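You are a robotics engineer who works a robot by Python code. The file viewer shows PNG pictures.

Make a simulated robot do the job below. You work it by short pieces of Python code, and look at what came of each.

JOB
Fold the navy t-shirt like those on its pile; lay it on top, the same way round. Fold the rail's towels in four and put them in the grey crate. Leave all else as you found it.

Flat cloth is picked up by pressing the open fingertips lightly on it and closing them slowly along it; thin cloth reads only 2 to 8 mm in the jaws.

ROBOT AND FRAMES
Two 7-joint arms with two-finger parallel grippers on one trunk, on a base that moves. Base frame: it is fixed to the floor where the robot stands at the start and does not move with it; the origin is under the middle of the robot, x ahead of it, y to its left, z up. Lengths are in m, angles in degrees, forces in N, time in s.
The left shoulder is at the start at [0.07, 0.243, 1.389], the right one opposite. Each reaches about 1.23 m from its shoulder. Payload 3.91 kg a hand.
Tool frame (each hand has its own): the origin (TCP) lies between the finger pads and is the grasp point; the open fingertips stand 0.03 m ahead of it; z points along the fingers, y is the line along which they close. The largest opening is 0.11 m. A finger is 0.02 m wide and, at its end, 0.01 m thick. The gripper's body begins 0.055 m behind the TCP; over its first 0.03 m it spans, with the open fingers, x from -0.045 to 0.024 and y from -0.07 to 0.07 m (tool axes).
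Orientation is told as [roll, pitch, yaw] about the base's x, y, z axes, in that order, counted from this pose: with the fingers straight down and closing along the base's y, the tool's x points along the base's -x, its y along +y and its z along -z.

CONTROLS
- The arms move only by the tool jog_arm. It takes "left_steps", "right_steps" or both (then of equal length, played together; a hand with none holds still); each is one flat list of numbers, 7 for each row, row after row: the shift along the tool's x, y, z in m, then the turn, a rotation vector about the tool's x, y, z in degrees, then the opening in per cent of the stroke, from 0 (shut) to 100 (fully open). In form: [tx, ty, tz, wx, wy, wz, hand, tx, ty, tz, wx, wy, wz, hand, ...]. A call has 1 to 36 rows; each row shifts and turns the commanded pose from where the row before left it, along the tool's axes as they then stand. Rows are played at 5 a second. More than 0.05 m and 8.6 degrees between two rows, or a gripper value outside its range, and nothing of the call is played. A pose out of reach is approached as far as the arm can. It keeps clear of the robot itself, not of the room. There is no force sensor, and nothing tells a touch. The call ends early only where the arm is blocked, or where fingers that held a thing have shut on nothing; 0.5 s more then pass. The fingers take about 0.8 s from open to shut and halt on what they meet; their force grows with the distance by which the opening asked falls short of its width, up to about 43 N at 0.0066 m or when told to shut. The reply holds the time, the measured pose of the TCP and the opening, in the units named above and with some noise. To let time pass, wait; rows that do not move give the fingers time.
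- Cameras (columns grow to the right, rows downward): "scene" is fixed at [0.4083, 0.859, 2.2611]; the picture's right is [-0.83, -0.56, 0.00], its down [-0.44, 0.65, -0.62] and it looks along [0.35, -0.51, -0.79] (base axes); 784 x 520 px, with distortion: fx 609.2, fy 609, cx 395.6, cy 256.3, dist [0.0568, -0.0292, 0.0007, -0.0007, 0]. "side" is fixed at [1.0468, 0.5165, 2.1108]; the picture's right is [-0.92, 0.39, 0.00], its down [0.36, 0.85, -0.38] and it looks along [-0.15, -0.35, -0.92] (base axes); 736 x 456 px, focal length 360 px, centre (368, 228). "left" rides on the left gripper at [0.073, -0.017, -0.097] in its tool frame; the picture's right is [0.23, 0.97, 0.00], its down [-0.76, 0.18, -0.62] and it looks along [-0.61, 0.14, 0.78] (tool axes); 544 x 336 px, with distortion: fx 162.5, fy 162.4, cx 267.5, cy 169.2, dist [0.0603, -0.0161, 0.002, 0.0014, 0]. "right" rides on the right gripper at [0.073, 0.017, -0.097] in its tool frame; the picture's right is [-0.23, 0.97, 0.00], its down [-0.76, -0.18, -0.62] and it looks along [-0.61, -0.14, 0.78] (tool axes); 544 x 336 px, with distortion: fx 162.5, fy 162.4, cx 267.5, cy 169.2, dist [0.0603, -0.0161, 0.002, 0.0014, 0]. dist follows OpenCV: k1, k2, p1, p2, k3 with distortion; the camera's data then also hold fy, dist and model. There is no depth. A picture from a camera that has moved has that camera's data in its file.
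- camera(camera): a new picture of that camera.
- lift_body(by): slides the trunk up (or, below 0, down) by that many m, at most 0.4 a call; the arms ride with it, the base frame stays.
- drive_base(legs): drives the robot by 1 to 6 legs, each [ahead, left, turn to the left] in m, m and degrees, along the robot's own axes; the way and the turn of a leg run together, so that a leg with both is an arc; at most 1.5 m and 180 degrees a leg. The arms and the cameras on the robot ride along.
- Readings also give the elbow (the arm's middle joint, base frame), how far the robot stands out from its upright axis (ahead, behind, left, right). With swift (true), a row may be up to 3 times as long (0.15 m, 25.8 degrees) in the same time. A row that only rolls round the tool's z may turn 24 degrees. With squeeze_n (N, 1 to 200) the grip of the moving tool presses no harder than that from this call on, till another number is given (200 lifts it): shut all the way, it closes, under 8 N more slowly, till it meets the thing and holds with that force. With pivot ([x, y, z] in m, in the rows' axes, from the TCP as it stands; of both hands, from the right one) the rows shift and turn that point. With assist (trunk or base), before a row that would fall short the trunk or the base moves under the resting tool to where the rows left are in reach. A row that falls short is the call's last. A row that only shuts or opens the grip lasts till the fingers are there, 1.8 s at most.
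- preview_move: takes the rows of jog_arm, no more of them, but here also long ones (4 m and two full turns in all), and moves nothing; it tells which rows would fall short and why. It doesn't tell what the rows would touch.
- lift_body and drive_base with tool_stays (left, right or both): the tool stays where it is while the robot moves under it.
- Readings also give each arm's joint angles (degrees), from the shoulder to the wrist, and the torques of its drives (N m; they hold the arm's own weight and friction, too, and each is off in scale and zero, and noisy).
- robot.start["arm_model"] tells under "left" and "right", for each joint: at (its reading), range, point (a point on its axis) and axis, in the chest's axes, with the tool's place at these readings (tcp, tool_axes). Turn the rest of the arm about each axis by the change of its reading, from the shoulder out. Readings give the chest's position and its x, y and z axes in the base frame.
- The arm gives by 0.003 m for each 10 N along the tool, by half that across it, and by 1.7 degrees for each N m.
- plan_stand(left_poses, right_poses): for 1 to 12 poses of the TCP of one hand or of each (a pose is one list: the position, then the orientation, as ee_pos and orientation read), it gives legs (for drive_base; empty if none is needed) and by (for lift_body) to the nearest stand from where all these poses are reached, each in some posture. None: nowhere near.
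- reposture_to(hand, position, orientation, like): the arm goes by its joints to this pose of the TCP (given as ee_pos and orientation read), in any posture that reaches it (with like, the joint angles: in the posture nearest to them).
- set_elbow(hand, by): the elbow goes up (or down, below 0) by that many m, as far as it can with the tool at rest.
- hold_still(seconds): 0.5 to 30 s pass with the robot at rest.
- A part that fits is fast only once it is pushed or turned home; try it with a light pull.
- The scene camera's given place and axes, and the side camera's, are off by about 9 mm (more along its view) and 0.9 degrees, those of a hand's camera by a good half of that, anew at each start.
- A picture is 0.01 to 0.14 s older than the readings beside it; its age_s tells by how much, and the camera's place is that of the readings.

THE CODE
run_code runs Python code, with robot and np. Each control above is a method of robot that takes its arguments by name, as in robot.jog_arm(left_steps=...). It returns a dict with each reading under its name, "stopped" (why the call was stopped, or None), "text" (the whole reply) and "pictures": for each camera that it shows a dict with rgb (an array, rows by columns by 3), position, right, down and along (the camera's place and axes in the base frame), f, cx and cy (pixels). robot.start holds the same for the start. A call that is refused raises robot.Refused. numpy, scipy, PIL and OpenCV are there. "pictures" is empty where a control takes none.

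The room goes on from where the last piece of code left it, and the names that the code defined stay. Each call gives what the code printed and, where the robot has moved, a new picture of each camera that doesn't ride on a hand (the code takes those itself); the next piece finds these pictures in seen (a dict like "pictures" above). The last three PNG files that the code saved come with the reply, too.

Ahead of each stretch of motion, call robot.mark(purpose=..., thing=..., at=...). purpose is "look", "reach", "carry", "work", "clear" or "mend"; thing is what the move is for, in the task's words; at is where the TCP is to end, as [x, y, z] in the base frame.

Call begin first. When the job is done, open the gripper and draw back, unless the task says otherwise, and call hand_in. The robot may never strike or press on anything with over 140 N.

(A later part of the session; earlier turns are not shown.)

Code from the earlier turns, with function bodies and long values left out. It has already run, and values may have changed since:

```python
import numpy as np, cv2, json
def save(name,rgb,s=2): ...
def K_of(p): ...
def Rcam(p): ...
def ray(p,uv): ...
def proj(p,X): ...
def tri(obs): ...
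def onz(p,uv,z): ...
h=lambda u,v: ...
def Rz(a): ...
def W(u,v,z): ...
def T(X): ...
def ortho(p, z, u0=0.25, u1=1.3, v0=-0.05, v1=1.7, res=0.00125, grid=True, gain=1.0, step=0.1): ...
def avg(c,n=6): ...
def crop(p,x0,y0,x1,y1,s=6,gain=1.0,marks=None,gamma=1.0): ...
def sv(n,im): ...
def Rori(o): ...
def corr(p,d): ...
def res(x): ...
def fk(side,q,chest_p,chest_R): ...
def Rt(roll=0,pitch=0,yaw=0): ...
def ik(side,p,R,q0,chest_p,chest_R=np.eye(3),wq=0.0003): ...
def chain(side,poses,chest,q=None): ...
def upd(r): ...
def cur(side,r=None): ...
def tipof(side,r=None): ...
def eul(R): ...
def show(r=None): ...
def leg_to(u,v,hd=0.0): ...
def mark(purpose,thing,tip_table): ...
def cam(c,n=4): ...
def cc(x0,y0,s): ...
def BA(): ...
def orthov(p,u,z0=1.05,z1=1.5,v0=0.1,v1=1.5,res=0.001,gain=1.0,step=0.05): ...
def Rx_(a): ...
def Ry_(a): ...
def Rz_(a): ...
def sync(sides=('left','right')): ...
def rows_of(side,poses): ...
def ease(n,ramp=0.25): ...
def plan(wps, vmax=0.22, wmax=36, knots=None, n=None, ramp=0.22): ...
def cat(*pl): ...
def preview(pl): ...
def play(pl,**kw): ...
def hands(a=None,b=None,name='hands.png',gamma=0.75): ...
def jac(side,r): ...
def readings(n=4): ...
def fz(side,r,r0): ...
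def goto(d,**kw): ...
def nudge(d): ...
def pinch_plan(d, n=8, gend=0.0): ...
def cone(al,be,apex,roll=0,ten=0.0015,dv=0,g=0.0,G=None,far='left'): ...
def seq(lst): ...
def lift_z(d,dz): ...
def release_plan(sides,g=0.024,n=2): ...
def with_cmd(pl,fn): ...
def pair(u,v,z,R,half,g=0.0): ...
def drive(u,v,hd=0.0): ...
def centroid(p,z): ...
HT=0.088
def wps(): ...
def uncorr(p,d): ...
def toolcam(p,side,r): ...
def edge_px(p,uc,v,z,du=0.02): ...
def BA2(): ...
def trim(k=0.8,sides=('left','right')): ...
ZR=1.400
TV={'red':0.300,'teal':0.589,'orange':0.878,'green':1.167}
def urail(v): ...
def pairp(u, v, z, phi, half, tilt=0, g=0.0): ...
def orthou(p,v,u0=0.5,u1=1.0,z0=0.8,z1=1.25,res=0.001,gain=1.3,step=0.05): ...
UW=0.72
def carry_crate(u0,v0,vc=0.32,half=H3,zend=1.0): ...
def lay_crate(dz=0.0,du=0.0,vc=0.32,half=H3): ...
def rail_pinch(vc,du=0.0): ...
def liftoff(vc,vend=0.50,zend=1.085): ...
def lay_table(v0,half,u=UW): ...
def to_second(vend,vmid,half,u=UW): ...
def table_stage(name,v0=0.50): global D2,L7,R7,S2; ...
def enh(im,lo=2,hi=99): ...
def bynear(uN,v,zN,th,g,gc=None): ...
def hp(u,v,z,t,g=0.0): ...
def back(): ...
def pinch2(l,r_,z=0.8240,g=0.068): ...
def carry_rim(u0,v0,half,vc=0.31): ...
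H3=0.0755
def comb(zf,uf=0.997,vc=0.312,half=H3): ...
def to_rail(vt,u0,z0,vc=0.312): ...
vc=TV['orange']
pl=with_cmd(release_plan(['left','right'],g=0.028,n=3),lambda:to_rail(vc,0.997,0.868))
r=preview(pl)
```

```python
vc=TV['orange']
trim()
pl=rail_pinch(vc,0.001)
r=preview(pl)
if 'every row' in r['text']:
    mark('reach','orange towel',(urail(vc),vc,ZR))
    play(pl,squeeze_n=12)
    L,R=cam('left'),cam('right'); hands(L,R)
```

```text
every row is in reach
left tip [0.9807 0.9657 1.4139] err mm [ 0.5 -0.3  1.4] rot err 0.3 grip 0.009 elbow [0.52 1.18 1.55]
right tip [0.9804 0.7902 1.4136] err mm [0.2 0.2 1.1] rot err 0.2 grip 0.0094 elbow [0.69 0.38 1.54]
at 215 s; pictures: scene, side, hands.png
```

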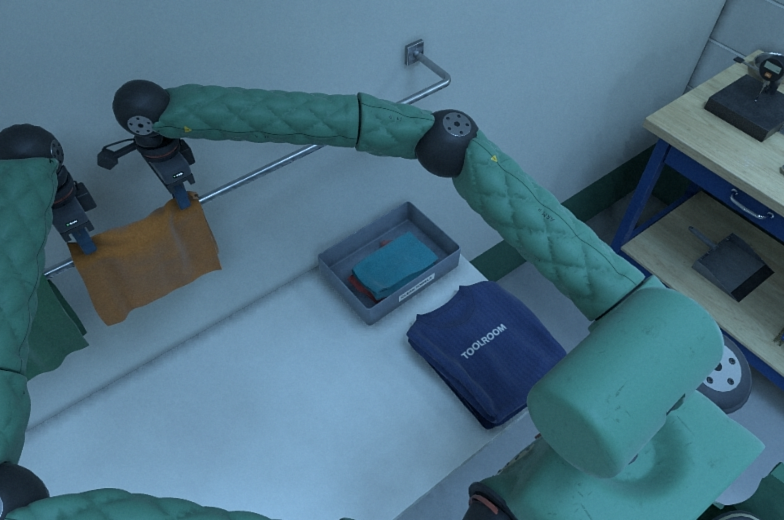

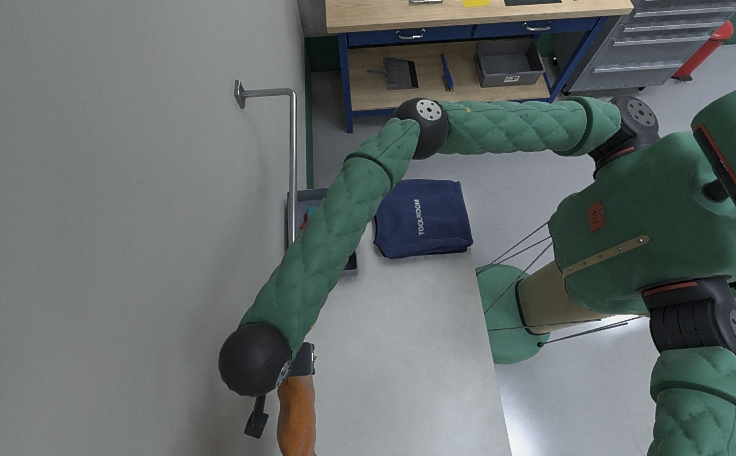

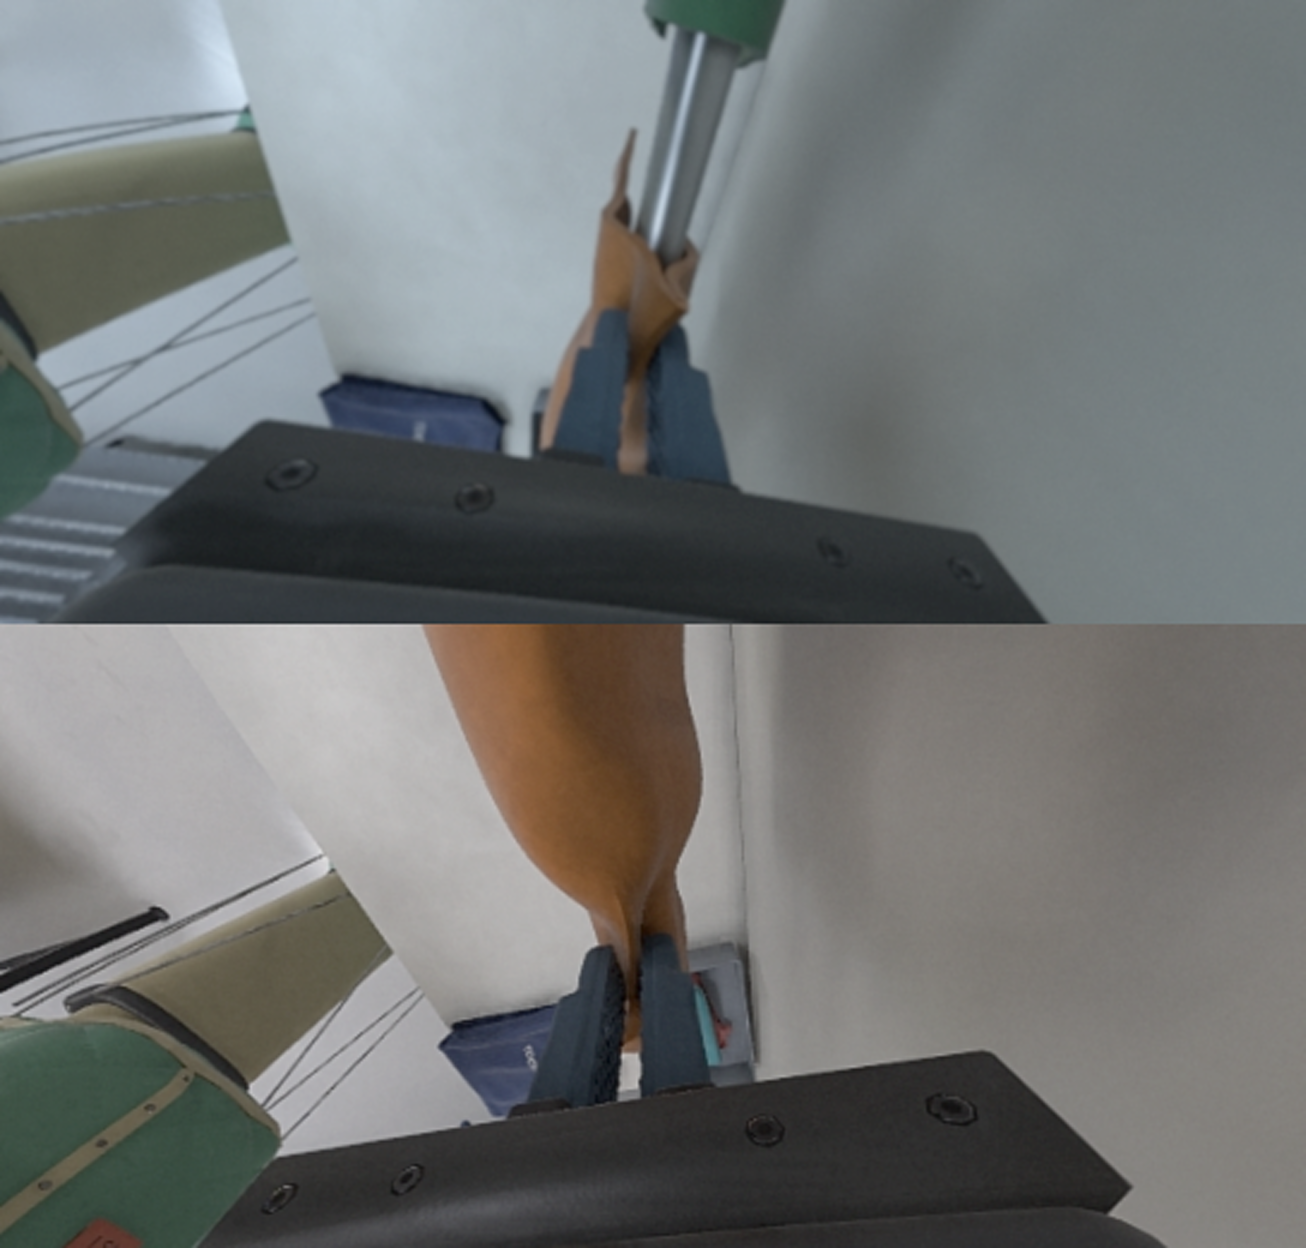

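```python
pl=liftoff(vc)
r=preview(pl)
if 'every row' in r['text']:
    mark('carry','orange towel',(UW,0.50,1.085))
    play(pl,squeeze_n=200)
    L,R=cam('left'),cam('right'); hands(L,R)
```

```text
every row is in reach
left tip [0.6261 0.5005 1.0848] err mm [ 0.1  0.5 -0.2] rot err 0.4 grip 0.0051 elbow [0.67 0.94 1.55]
right tip [0.8138 0.4995 1.0848] err mm [-0.2 -0.5 -0.2] rot err 0.2 grip 0.0051 elbow [0.64 0.03 1.37]
at 223 s; pictures: scene, side, hands.png
```

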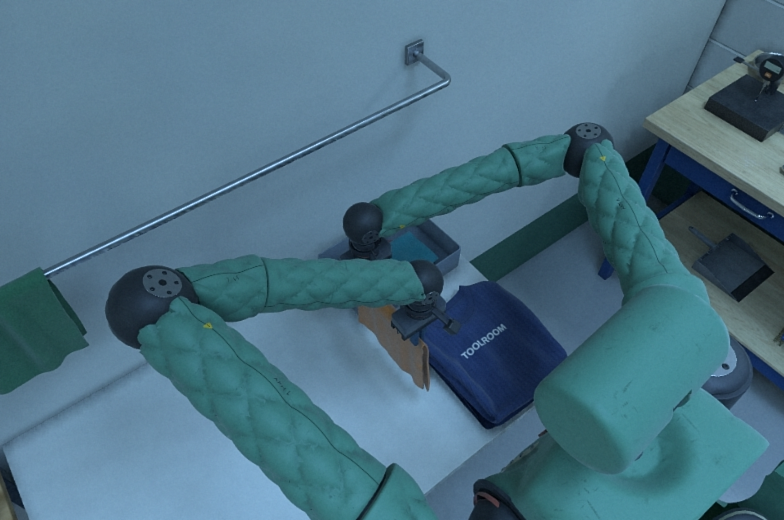

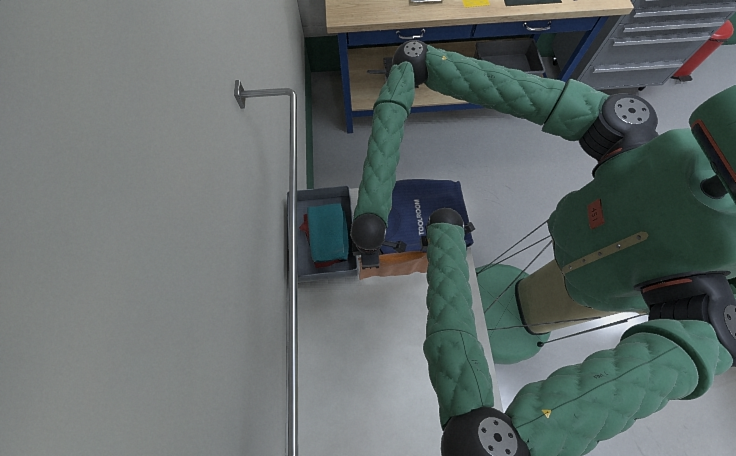

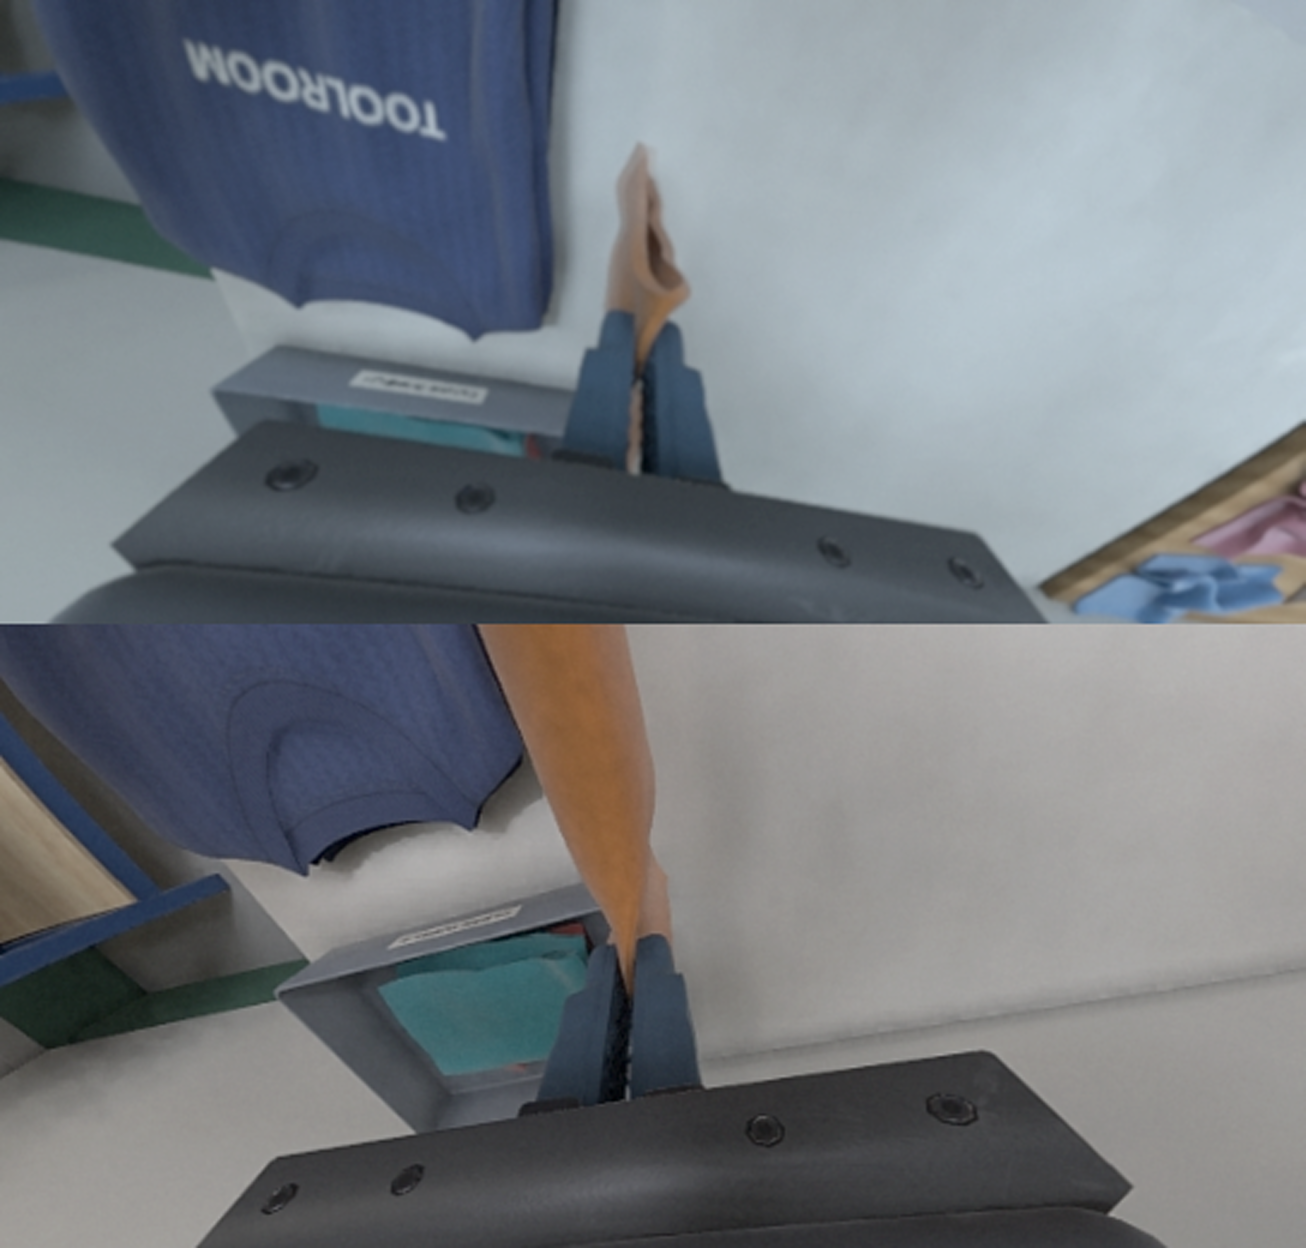

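```python
S,D=cam('scene'),cam('side')
Rh=cam('right')
sv('a.png',np.hstack([ortho(p,0.865,0.82,1.12,0.12,0.50,0.0006,step=0.05,gain=1.3) for p in (D,Rh)]))
```

```text
at 223 s; pictures: a.png
```

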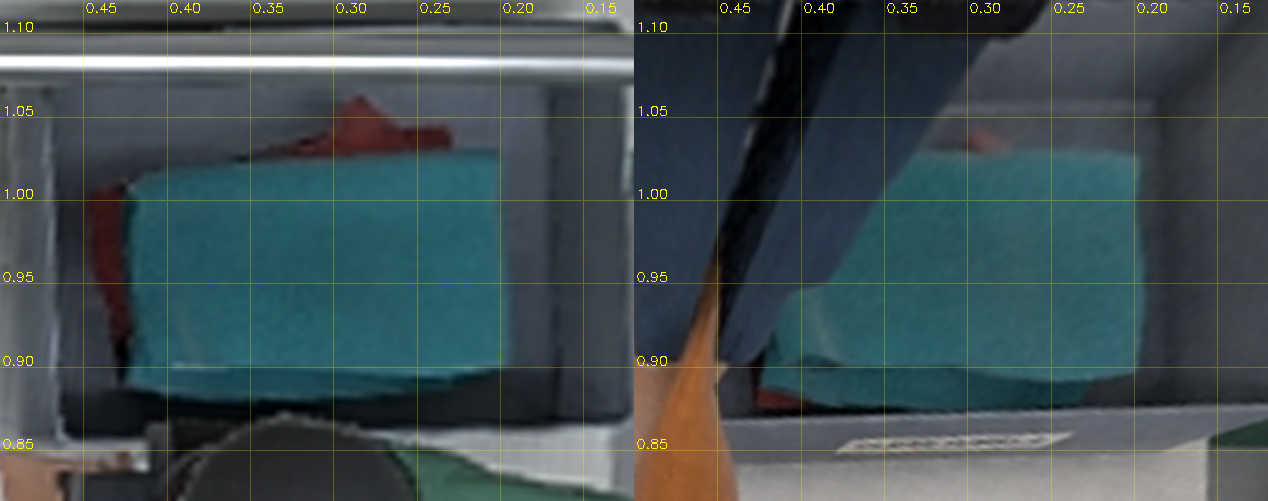

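```python
table_stage('orange towel',v0=0.50)
```

```text
every row is in reach
left tip [0.6257 0.7948 0.8382] err mm [-0.3 -0.2  0.2] rot err 0.2 grip 0.0261 elbow [0.44 1.26 1.32]
right tip [0.8142 0.7941 0.8383] err mm [ 0.2 -0.9  0.3] rot err 0.1 grip 0.0261 elbow [0.68 0.44 1.24]
left tip [0.7197 0.7793 0.8616] err mm [-0.3 -0.7 -0.4] rot err 0.2 grip 0.0671 elbow [0.56 1.18 1.36]
right tip [0.7197 0.6189 0.8625] err mm [-0.3 -1.1  0.5] rot err 0.1 grip 0.0671 elbow [0.64 0.13 1.2 ]
at 232 s; pictures: scene, side, hands.png, a.png
```

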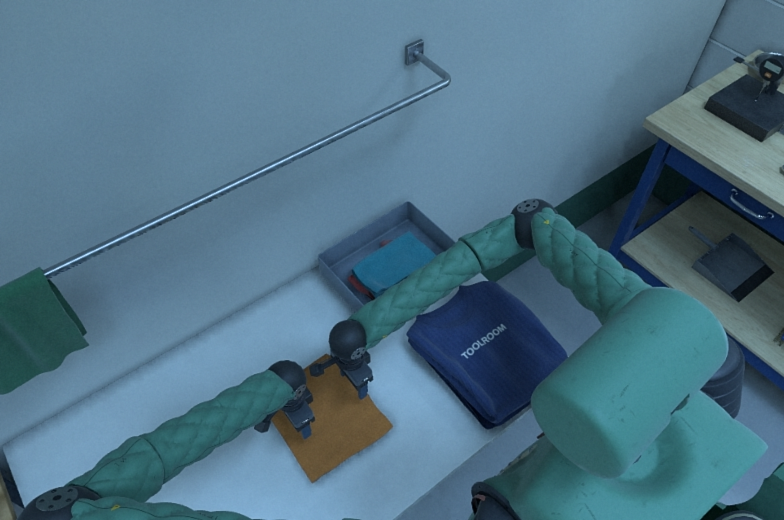

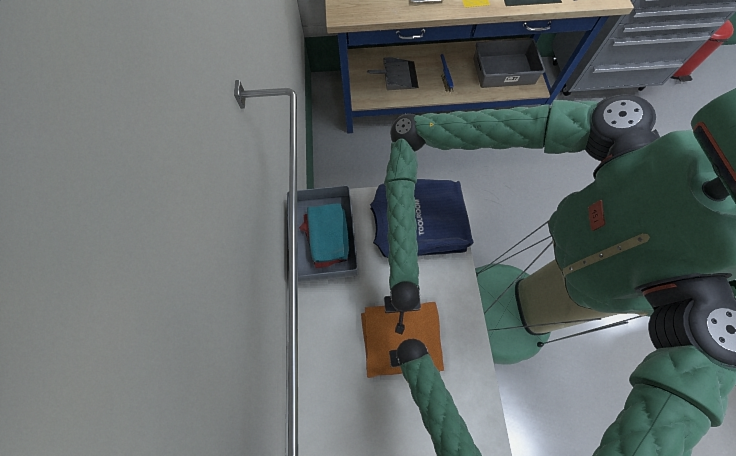

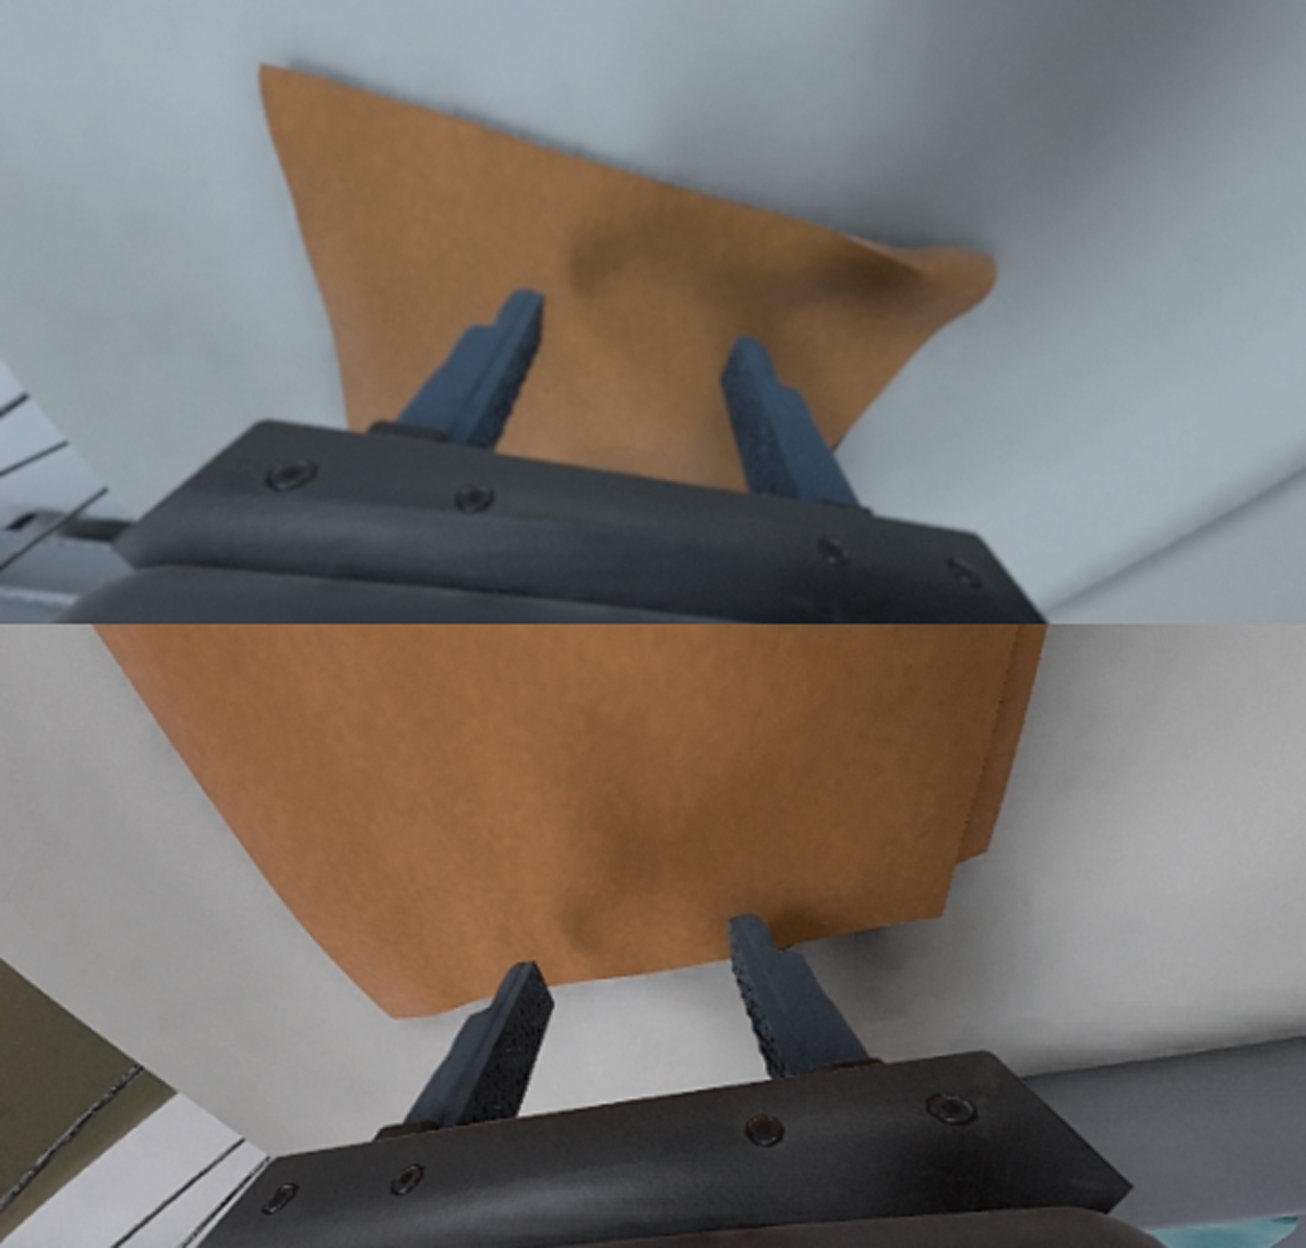

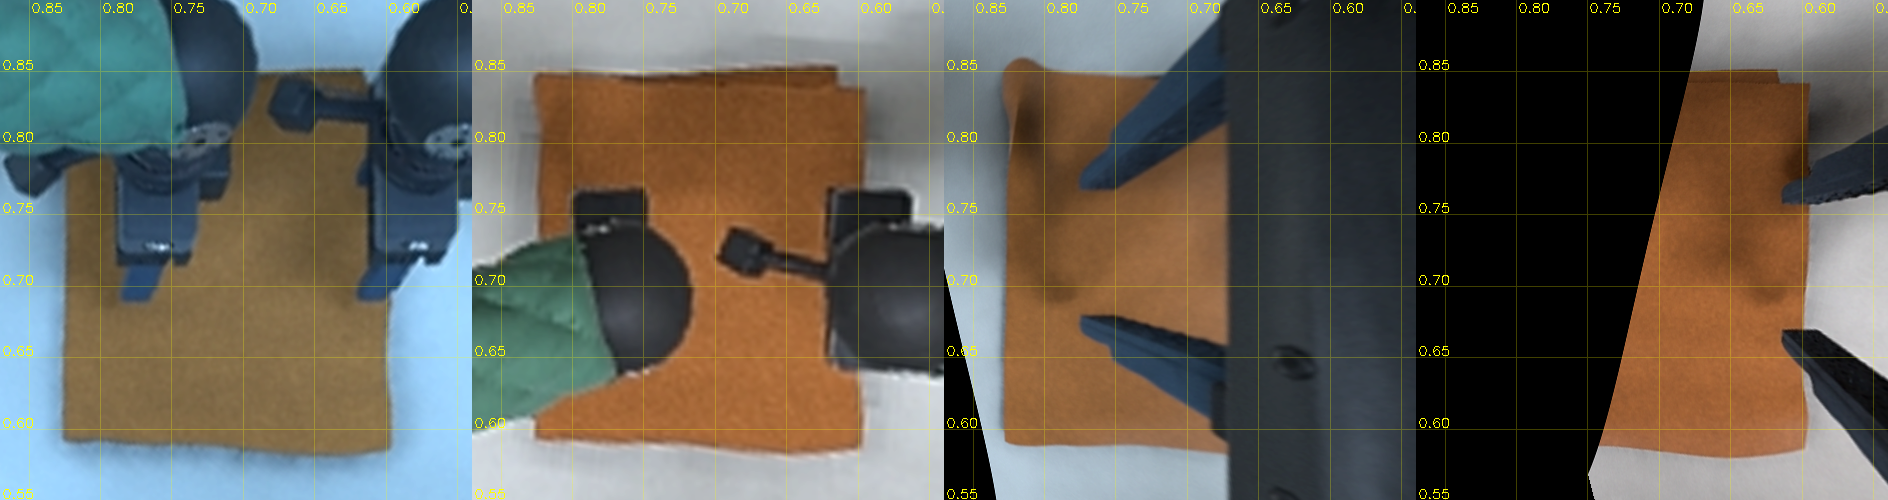

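```python
trim(0.6)
pl=pinch2((0.722,0.7855),(0.7205,0.6365))
r=preview(pl)
if 'every row' in r['text']:
    mark('reach','orange towel',(0.721,0.711,0.854))
    play(pl)
    L,R=cam('left'),cam('right'); hands(L,R)
    S2,D2=cam('scene'),cam('side')
    sv('a.png',np.hstack([ortho(p,0.828,0.55,0.90,0.54,0.87,0.0007,step=0.05,gain=1.3) for p in (S2,D2,L,R)]))
```

```text
every row is in reach
left tip [0.7222 0.7852 0.8266] err mm [ 0.2 -0.3  2.6] rot err 0.3 grip 0.009 elbow [0.57 1.17 1.34]
right tip [0.7201 0.6369 0.8273] err mm [-0.4  0.4  3.3] rot err 0.4 grip 0.0109 elbow [0.64 0.15 1.18]
at 238 s; pictures: scene, side, hands.png, a.png
```

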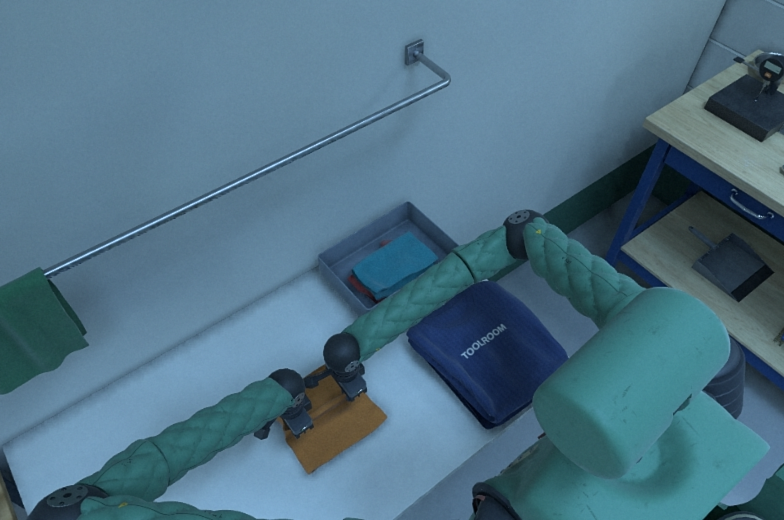

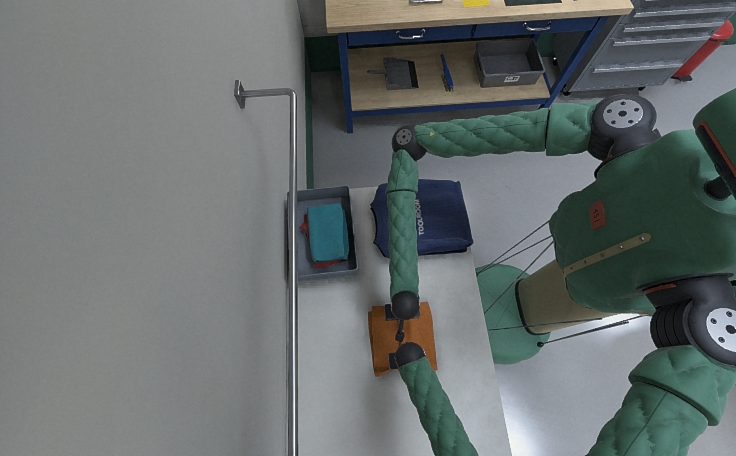

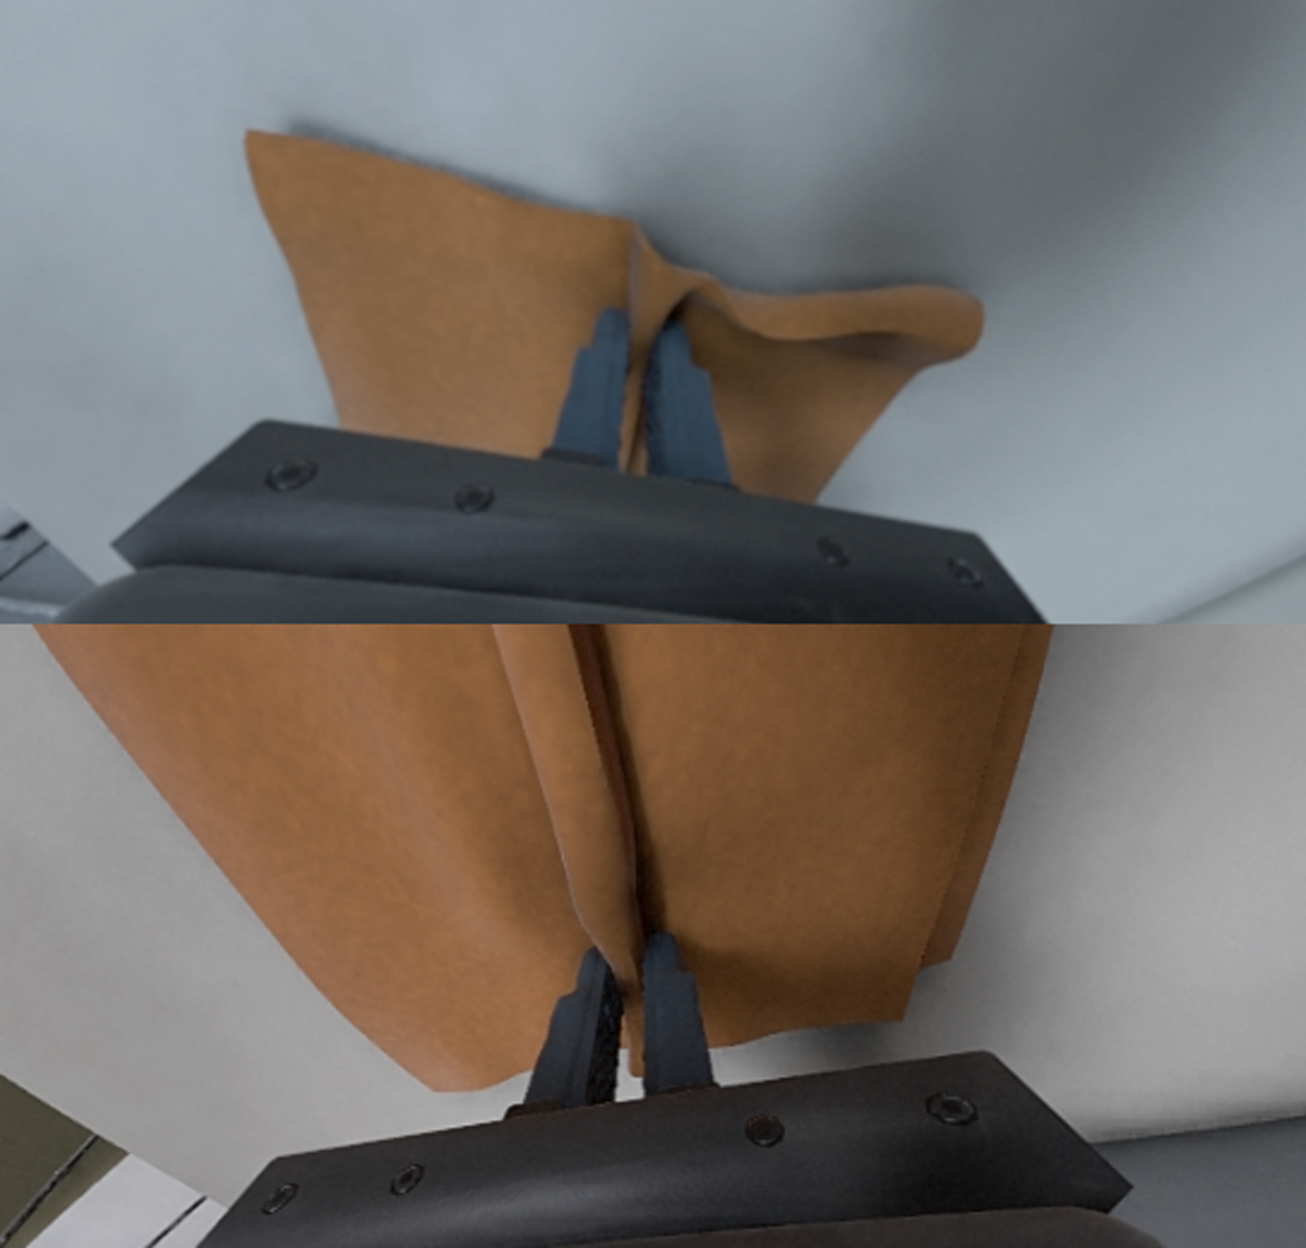

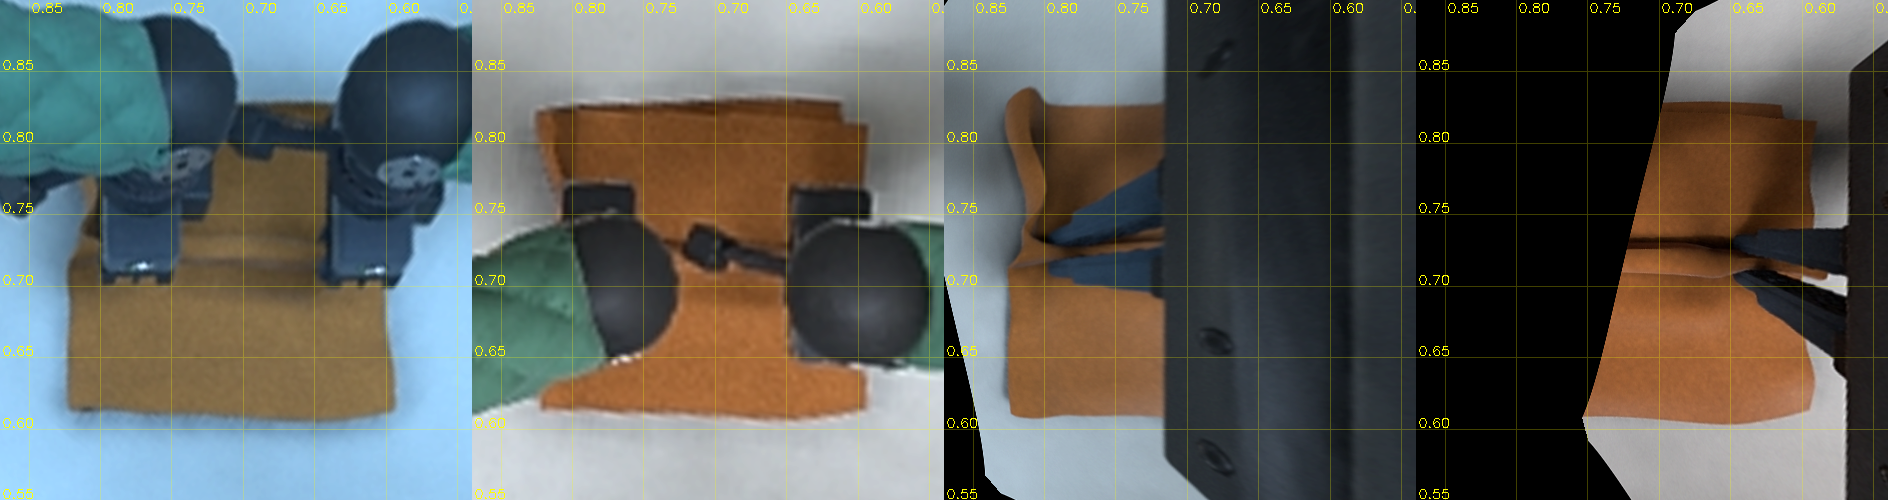

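```python
pl=plan(seq(carry_rim(0.7212,0.711,H3,vc=0.315)),vmax=0.2)
r=preview(pl)
if 'every row' in r['text']:
    mark('carry','orange towel',(0.825,0.315,1.042))
    play(pl)
    L,R=cam('left'),cam('right'); hands(L,R)
```

```text
every row is in reach
left tip [0.8243 0.3873 1.0128] err mm [-0.7 -3.2  0.8] rot err 0.4 grip 0.0086 elbow [0.71 0.85 1.41]
right tip [0.8242 0.2364 1.0121] err mm [-0.8 -3.1  0.1] rot err 0.4 grip 0.0101 elbow [ 0.48 -0.13  1.32]
at 243 s; pictures: scene, side, hands.png
```

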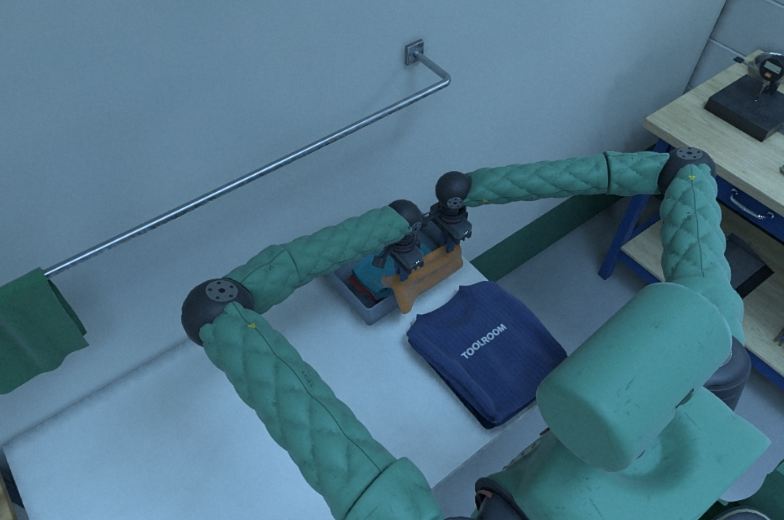

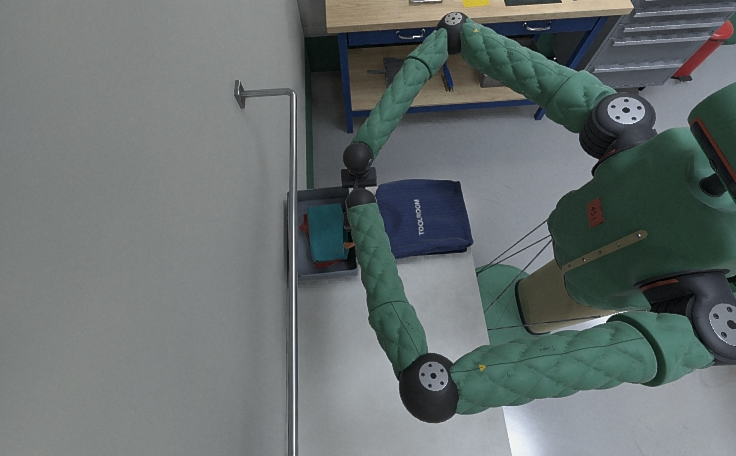

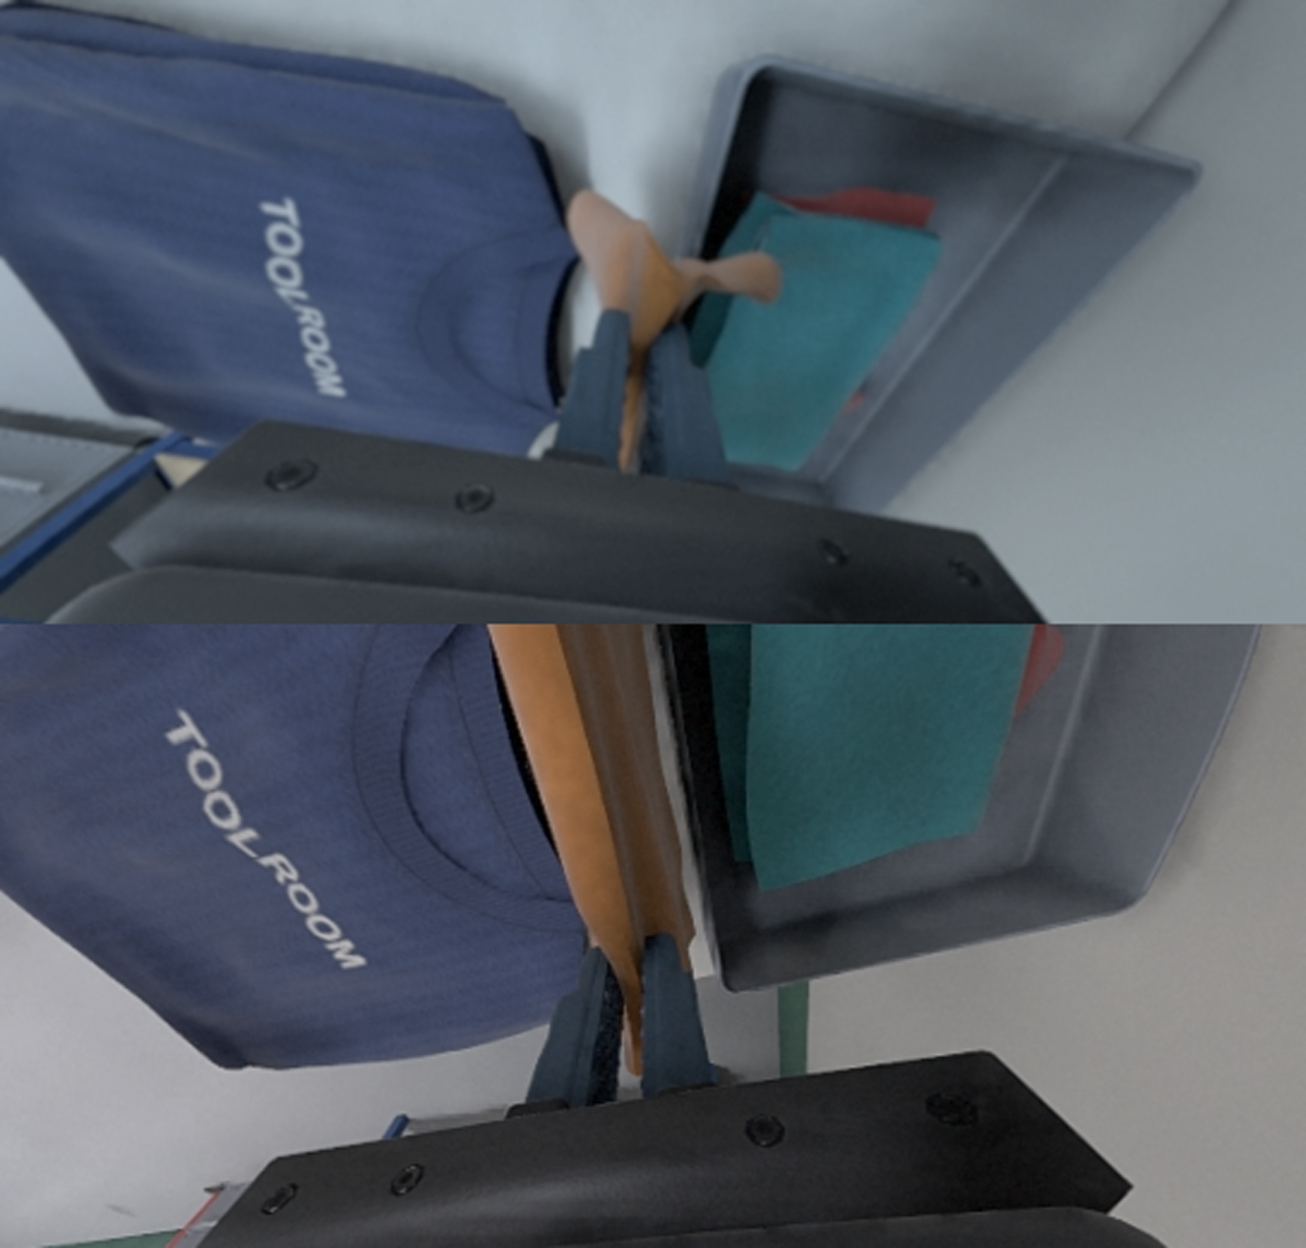

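```python
S,D=cam('scene',6),cam('side',6)
L,R=cam('left',6),cam('right',6)
a=crop(S,340,220,480,340,s=6,gain=1.5); b=crop(D,300,190,420,310,s=6,gain=1.3); c=crop(L,210,60,360,180,s=6,gain=1.3)
sv('a.png',np.hstack([a,b])); sv('b.png',np.hstack([c,crop(R,170,0,320,120,s=6,gain=1.3)]))
sv('c.png',cv2.resize(R['rgb'],None,fx=2.5,fy=2.5,interpolation=cv2.INTER_CUBIC))
```

```text
at 243 s; pictures: a.png, b.png, c.png
```

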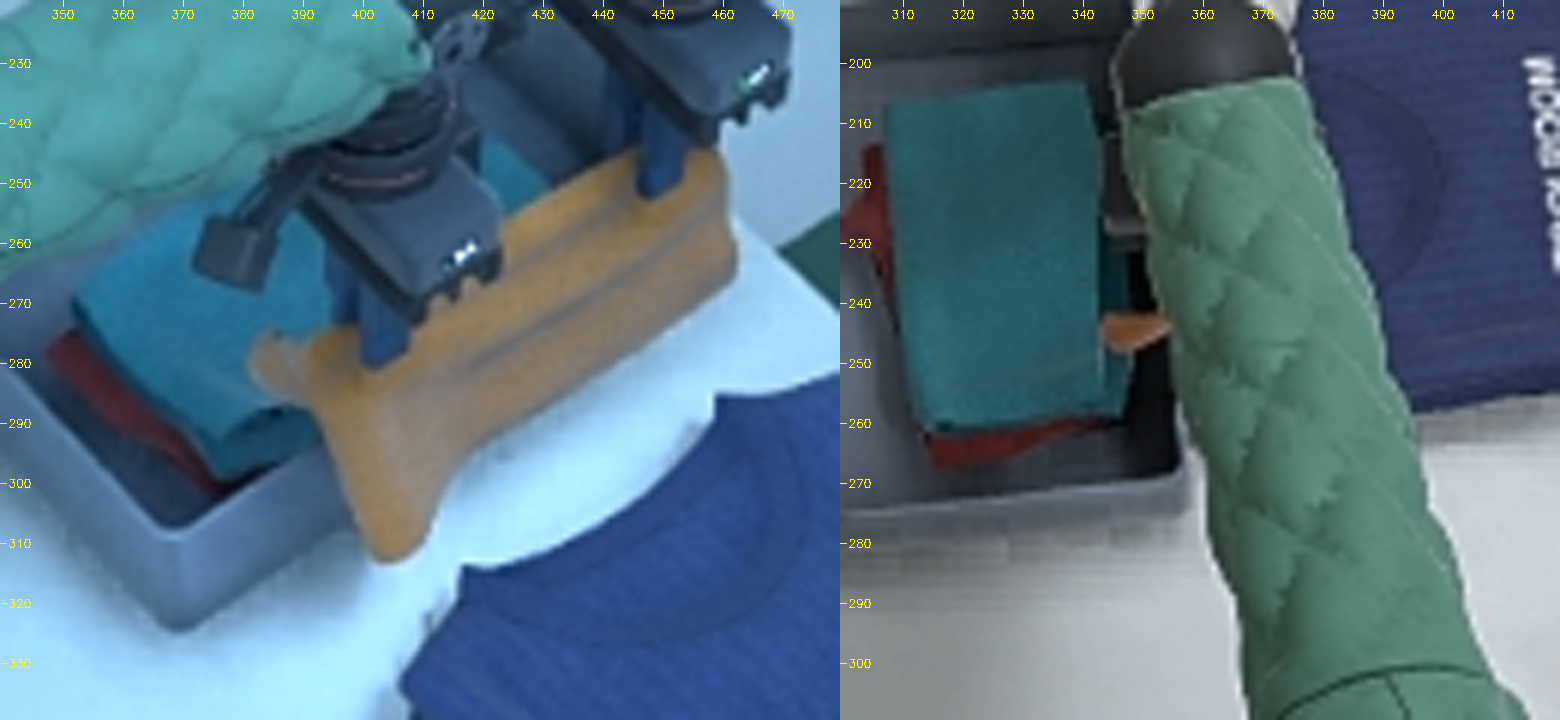

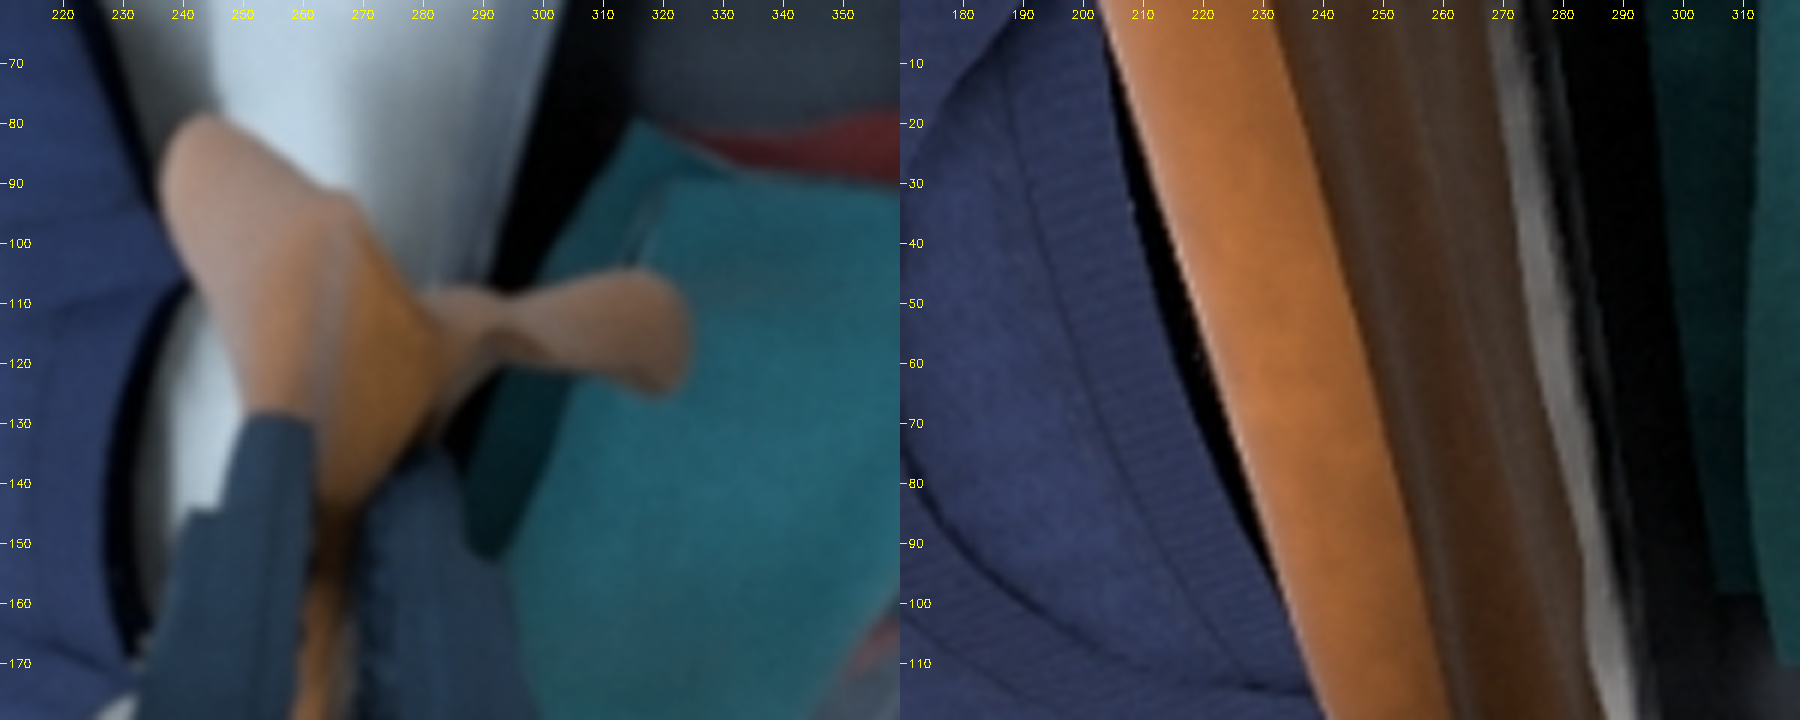

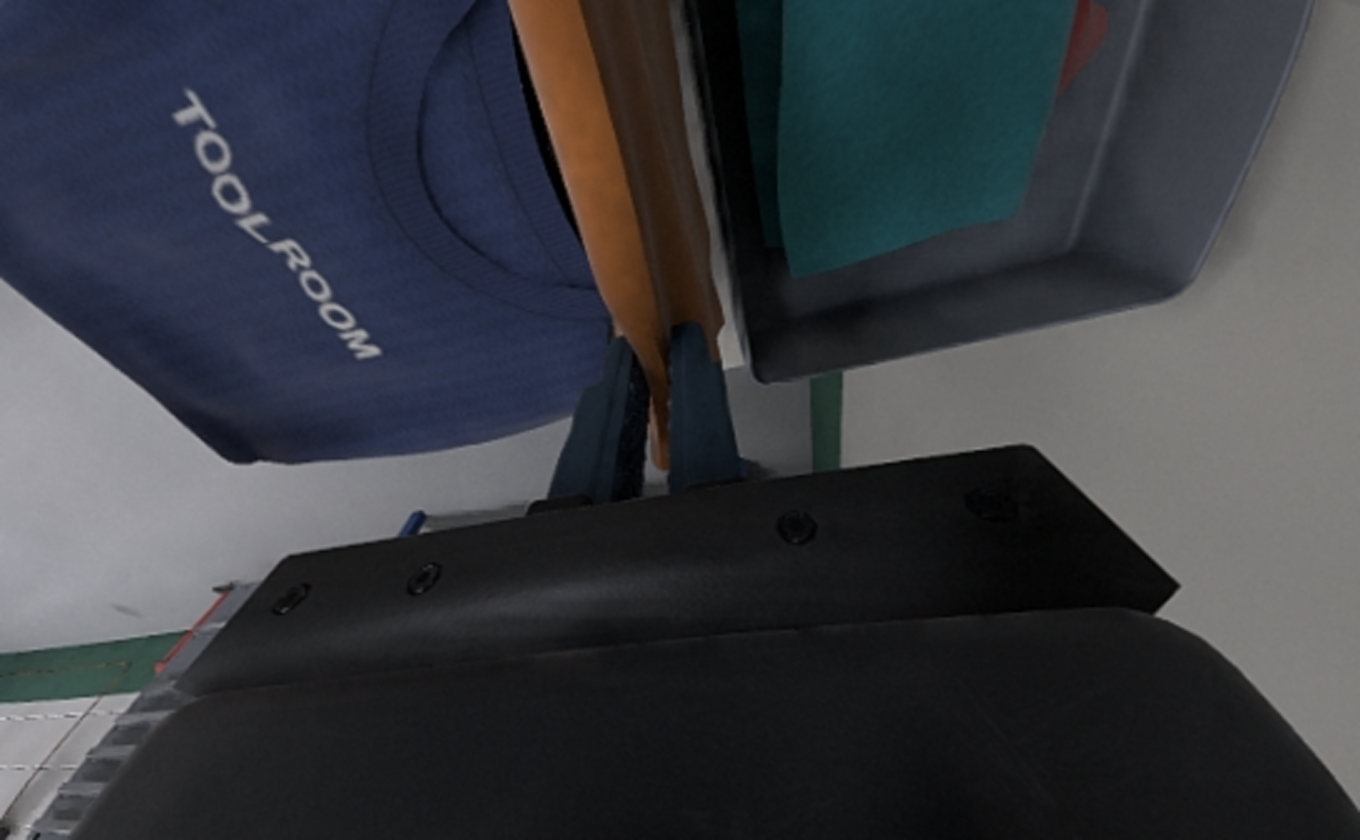

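```python
X,e=tri([(S,(382,278)),(D,(343,245)),(L,(324,115))]); print('far corner',T(X),e)
X,e=tri([(S,(405,312)),(L,(239,84))]); print('near corner',T(X),e)
X,e=tri([(S,(391,280)),(L,(265,92))]); print('crest end',T(X),e)
# hem of near half
for uv in [(420,293),(440,281),(461,267)]:
    o,v=ray(S,uv); o=T(o); v=T(o*0+v)
    for u in (0.80,0.815):
        t=(u-o[0])/v[0]; print(uv,u,(o+t*v).round(3))
# rim
for uv in [(368,307),(385,297)]:
    o,v=ray(S,uv); t=(0.903-o[2])/v[2]; print('rim',T(o+t*v))
sv('a.png',np.hstack([ortho(p,0.903,0.75,1.12,0.12,0.52,0.0007,step=0.05,gain=1.3) for p in (L,R,D)]))
```

```text
far corner [0.8956 0.3977 0.9353] [0.0008, 0.0026, 0.0024]
near corner [0.7845 0.4058 0.9114] [0.0003, 0.0003]
crest end [0.8139 0.4321 1.0434] [0.0032, 0.0032]
(420, 293) 0.8 [0.8   0.343 0.926]
(420, 293) 0.815 [0.815 0.33  0.897]
(440, 281) 0.8 [0.8   0.274 0.921]
(440, 281) 0.815 [0.815 0.259 0.892]
(461, 267) 0.8 [0.8   0.199 0.924]
(461, 267) 0.815 [0.815 0.183 0.894]
rim [0.8604 0.4703 0.903 ]
rim [0.8585 0.4155 0.903 ]
at 243 s; pictures: a.png
```

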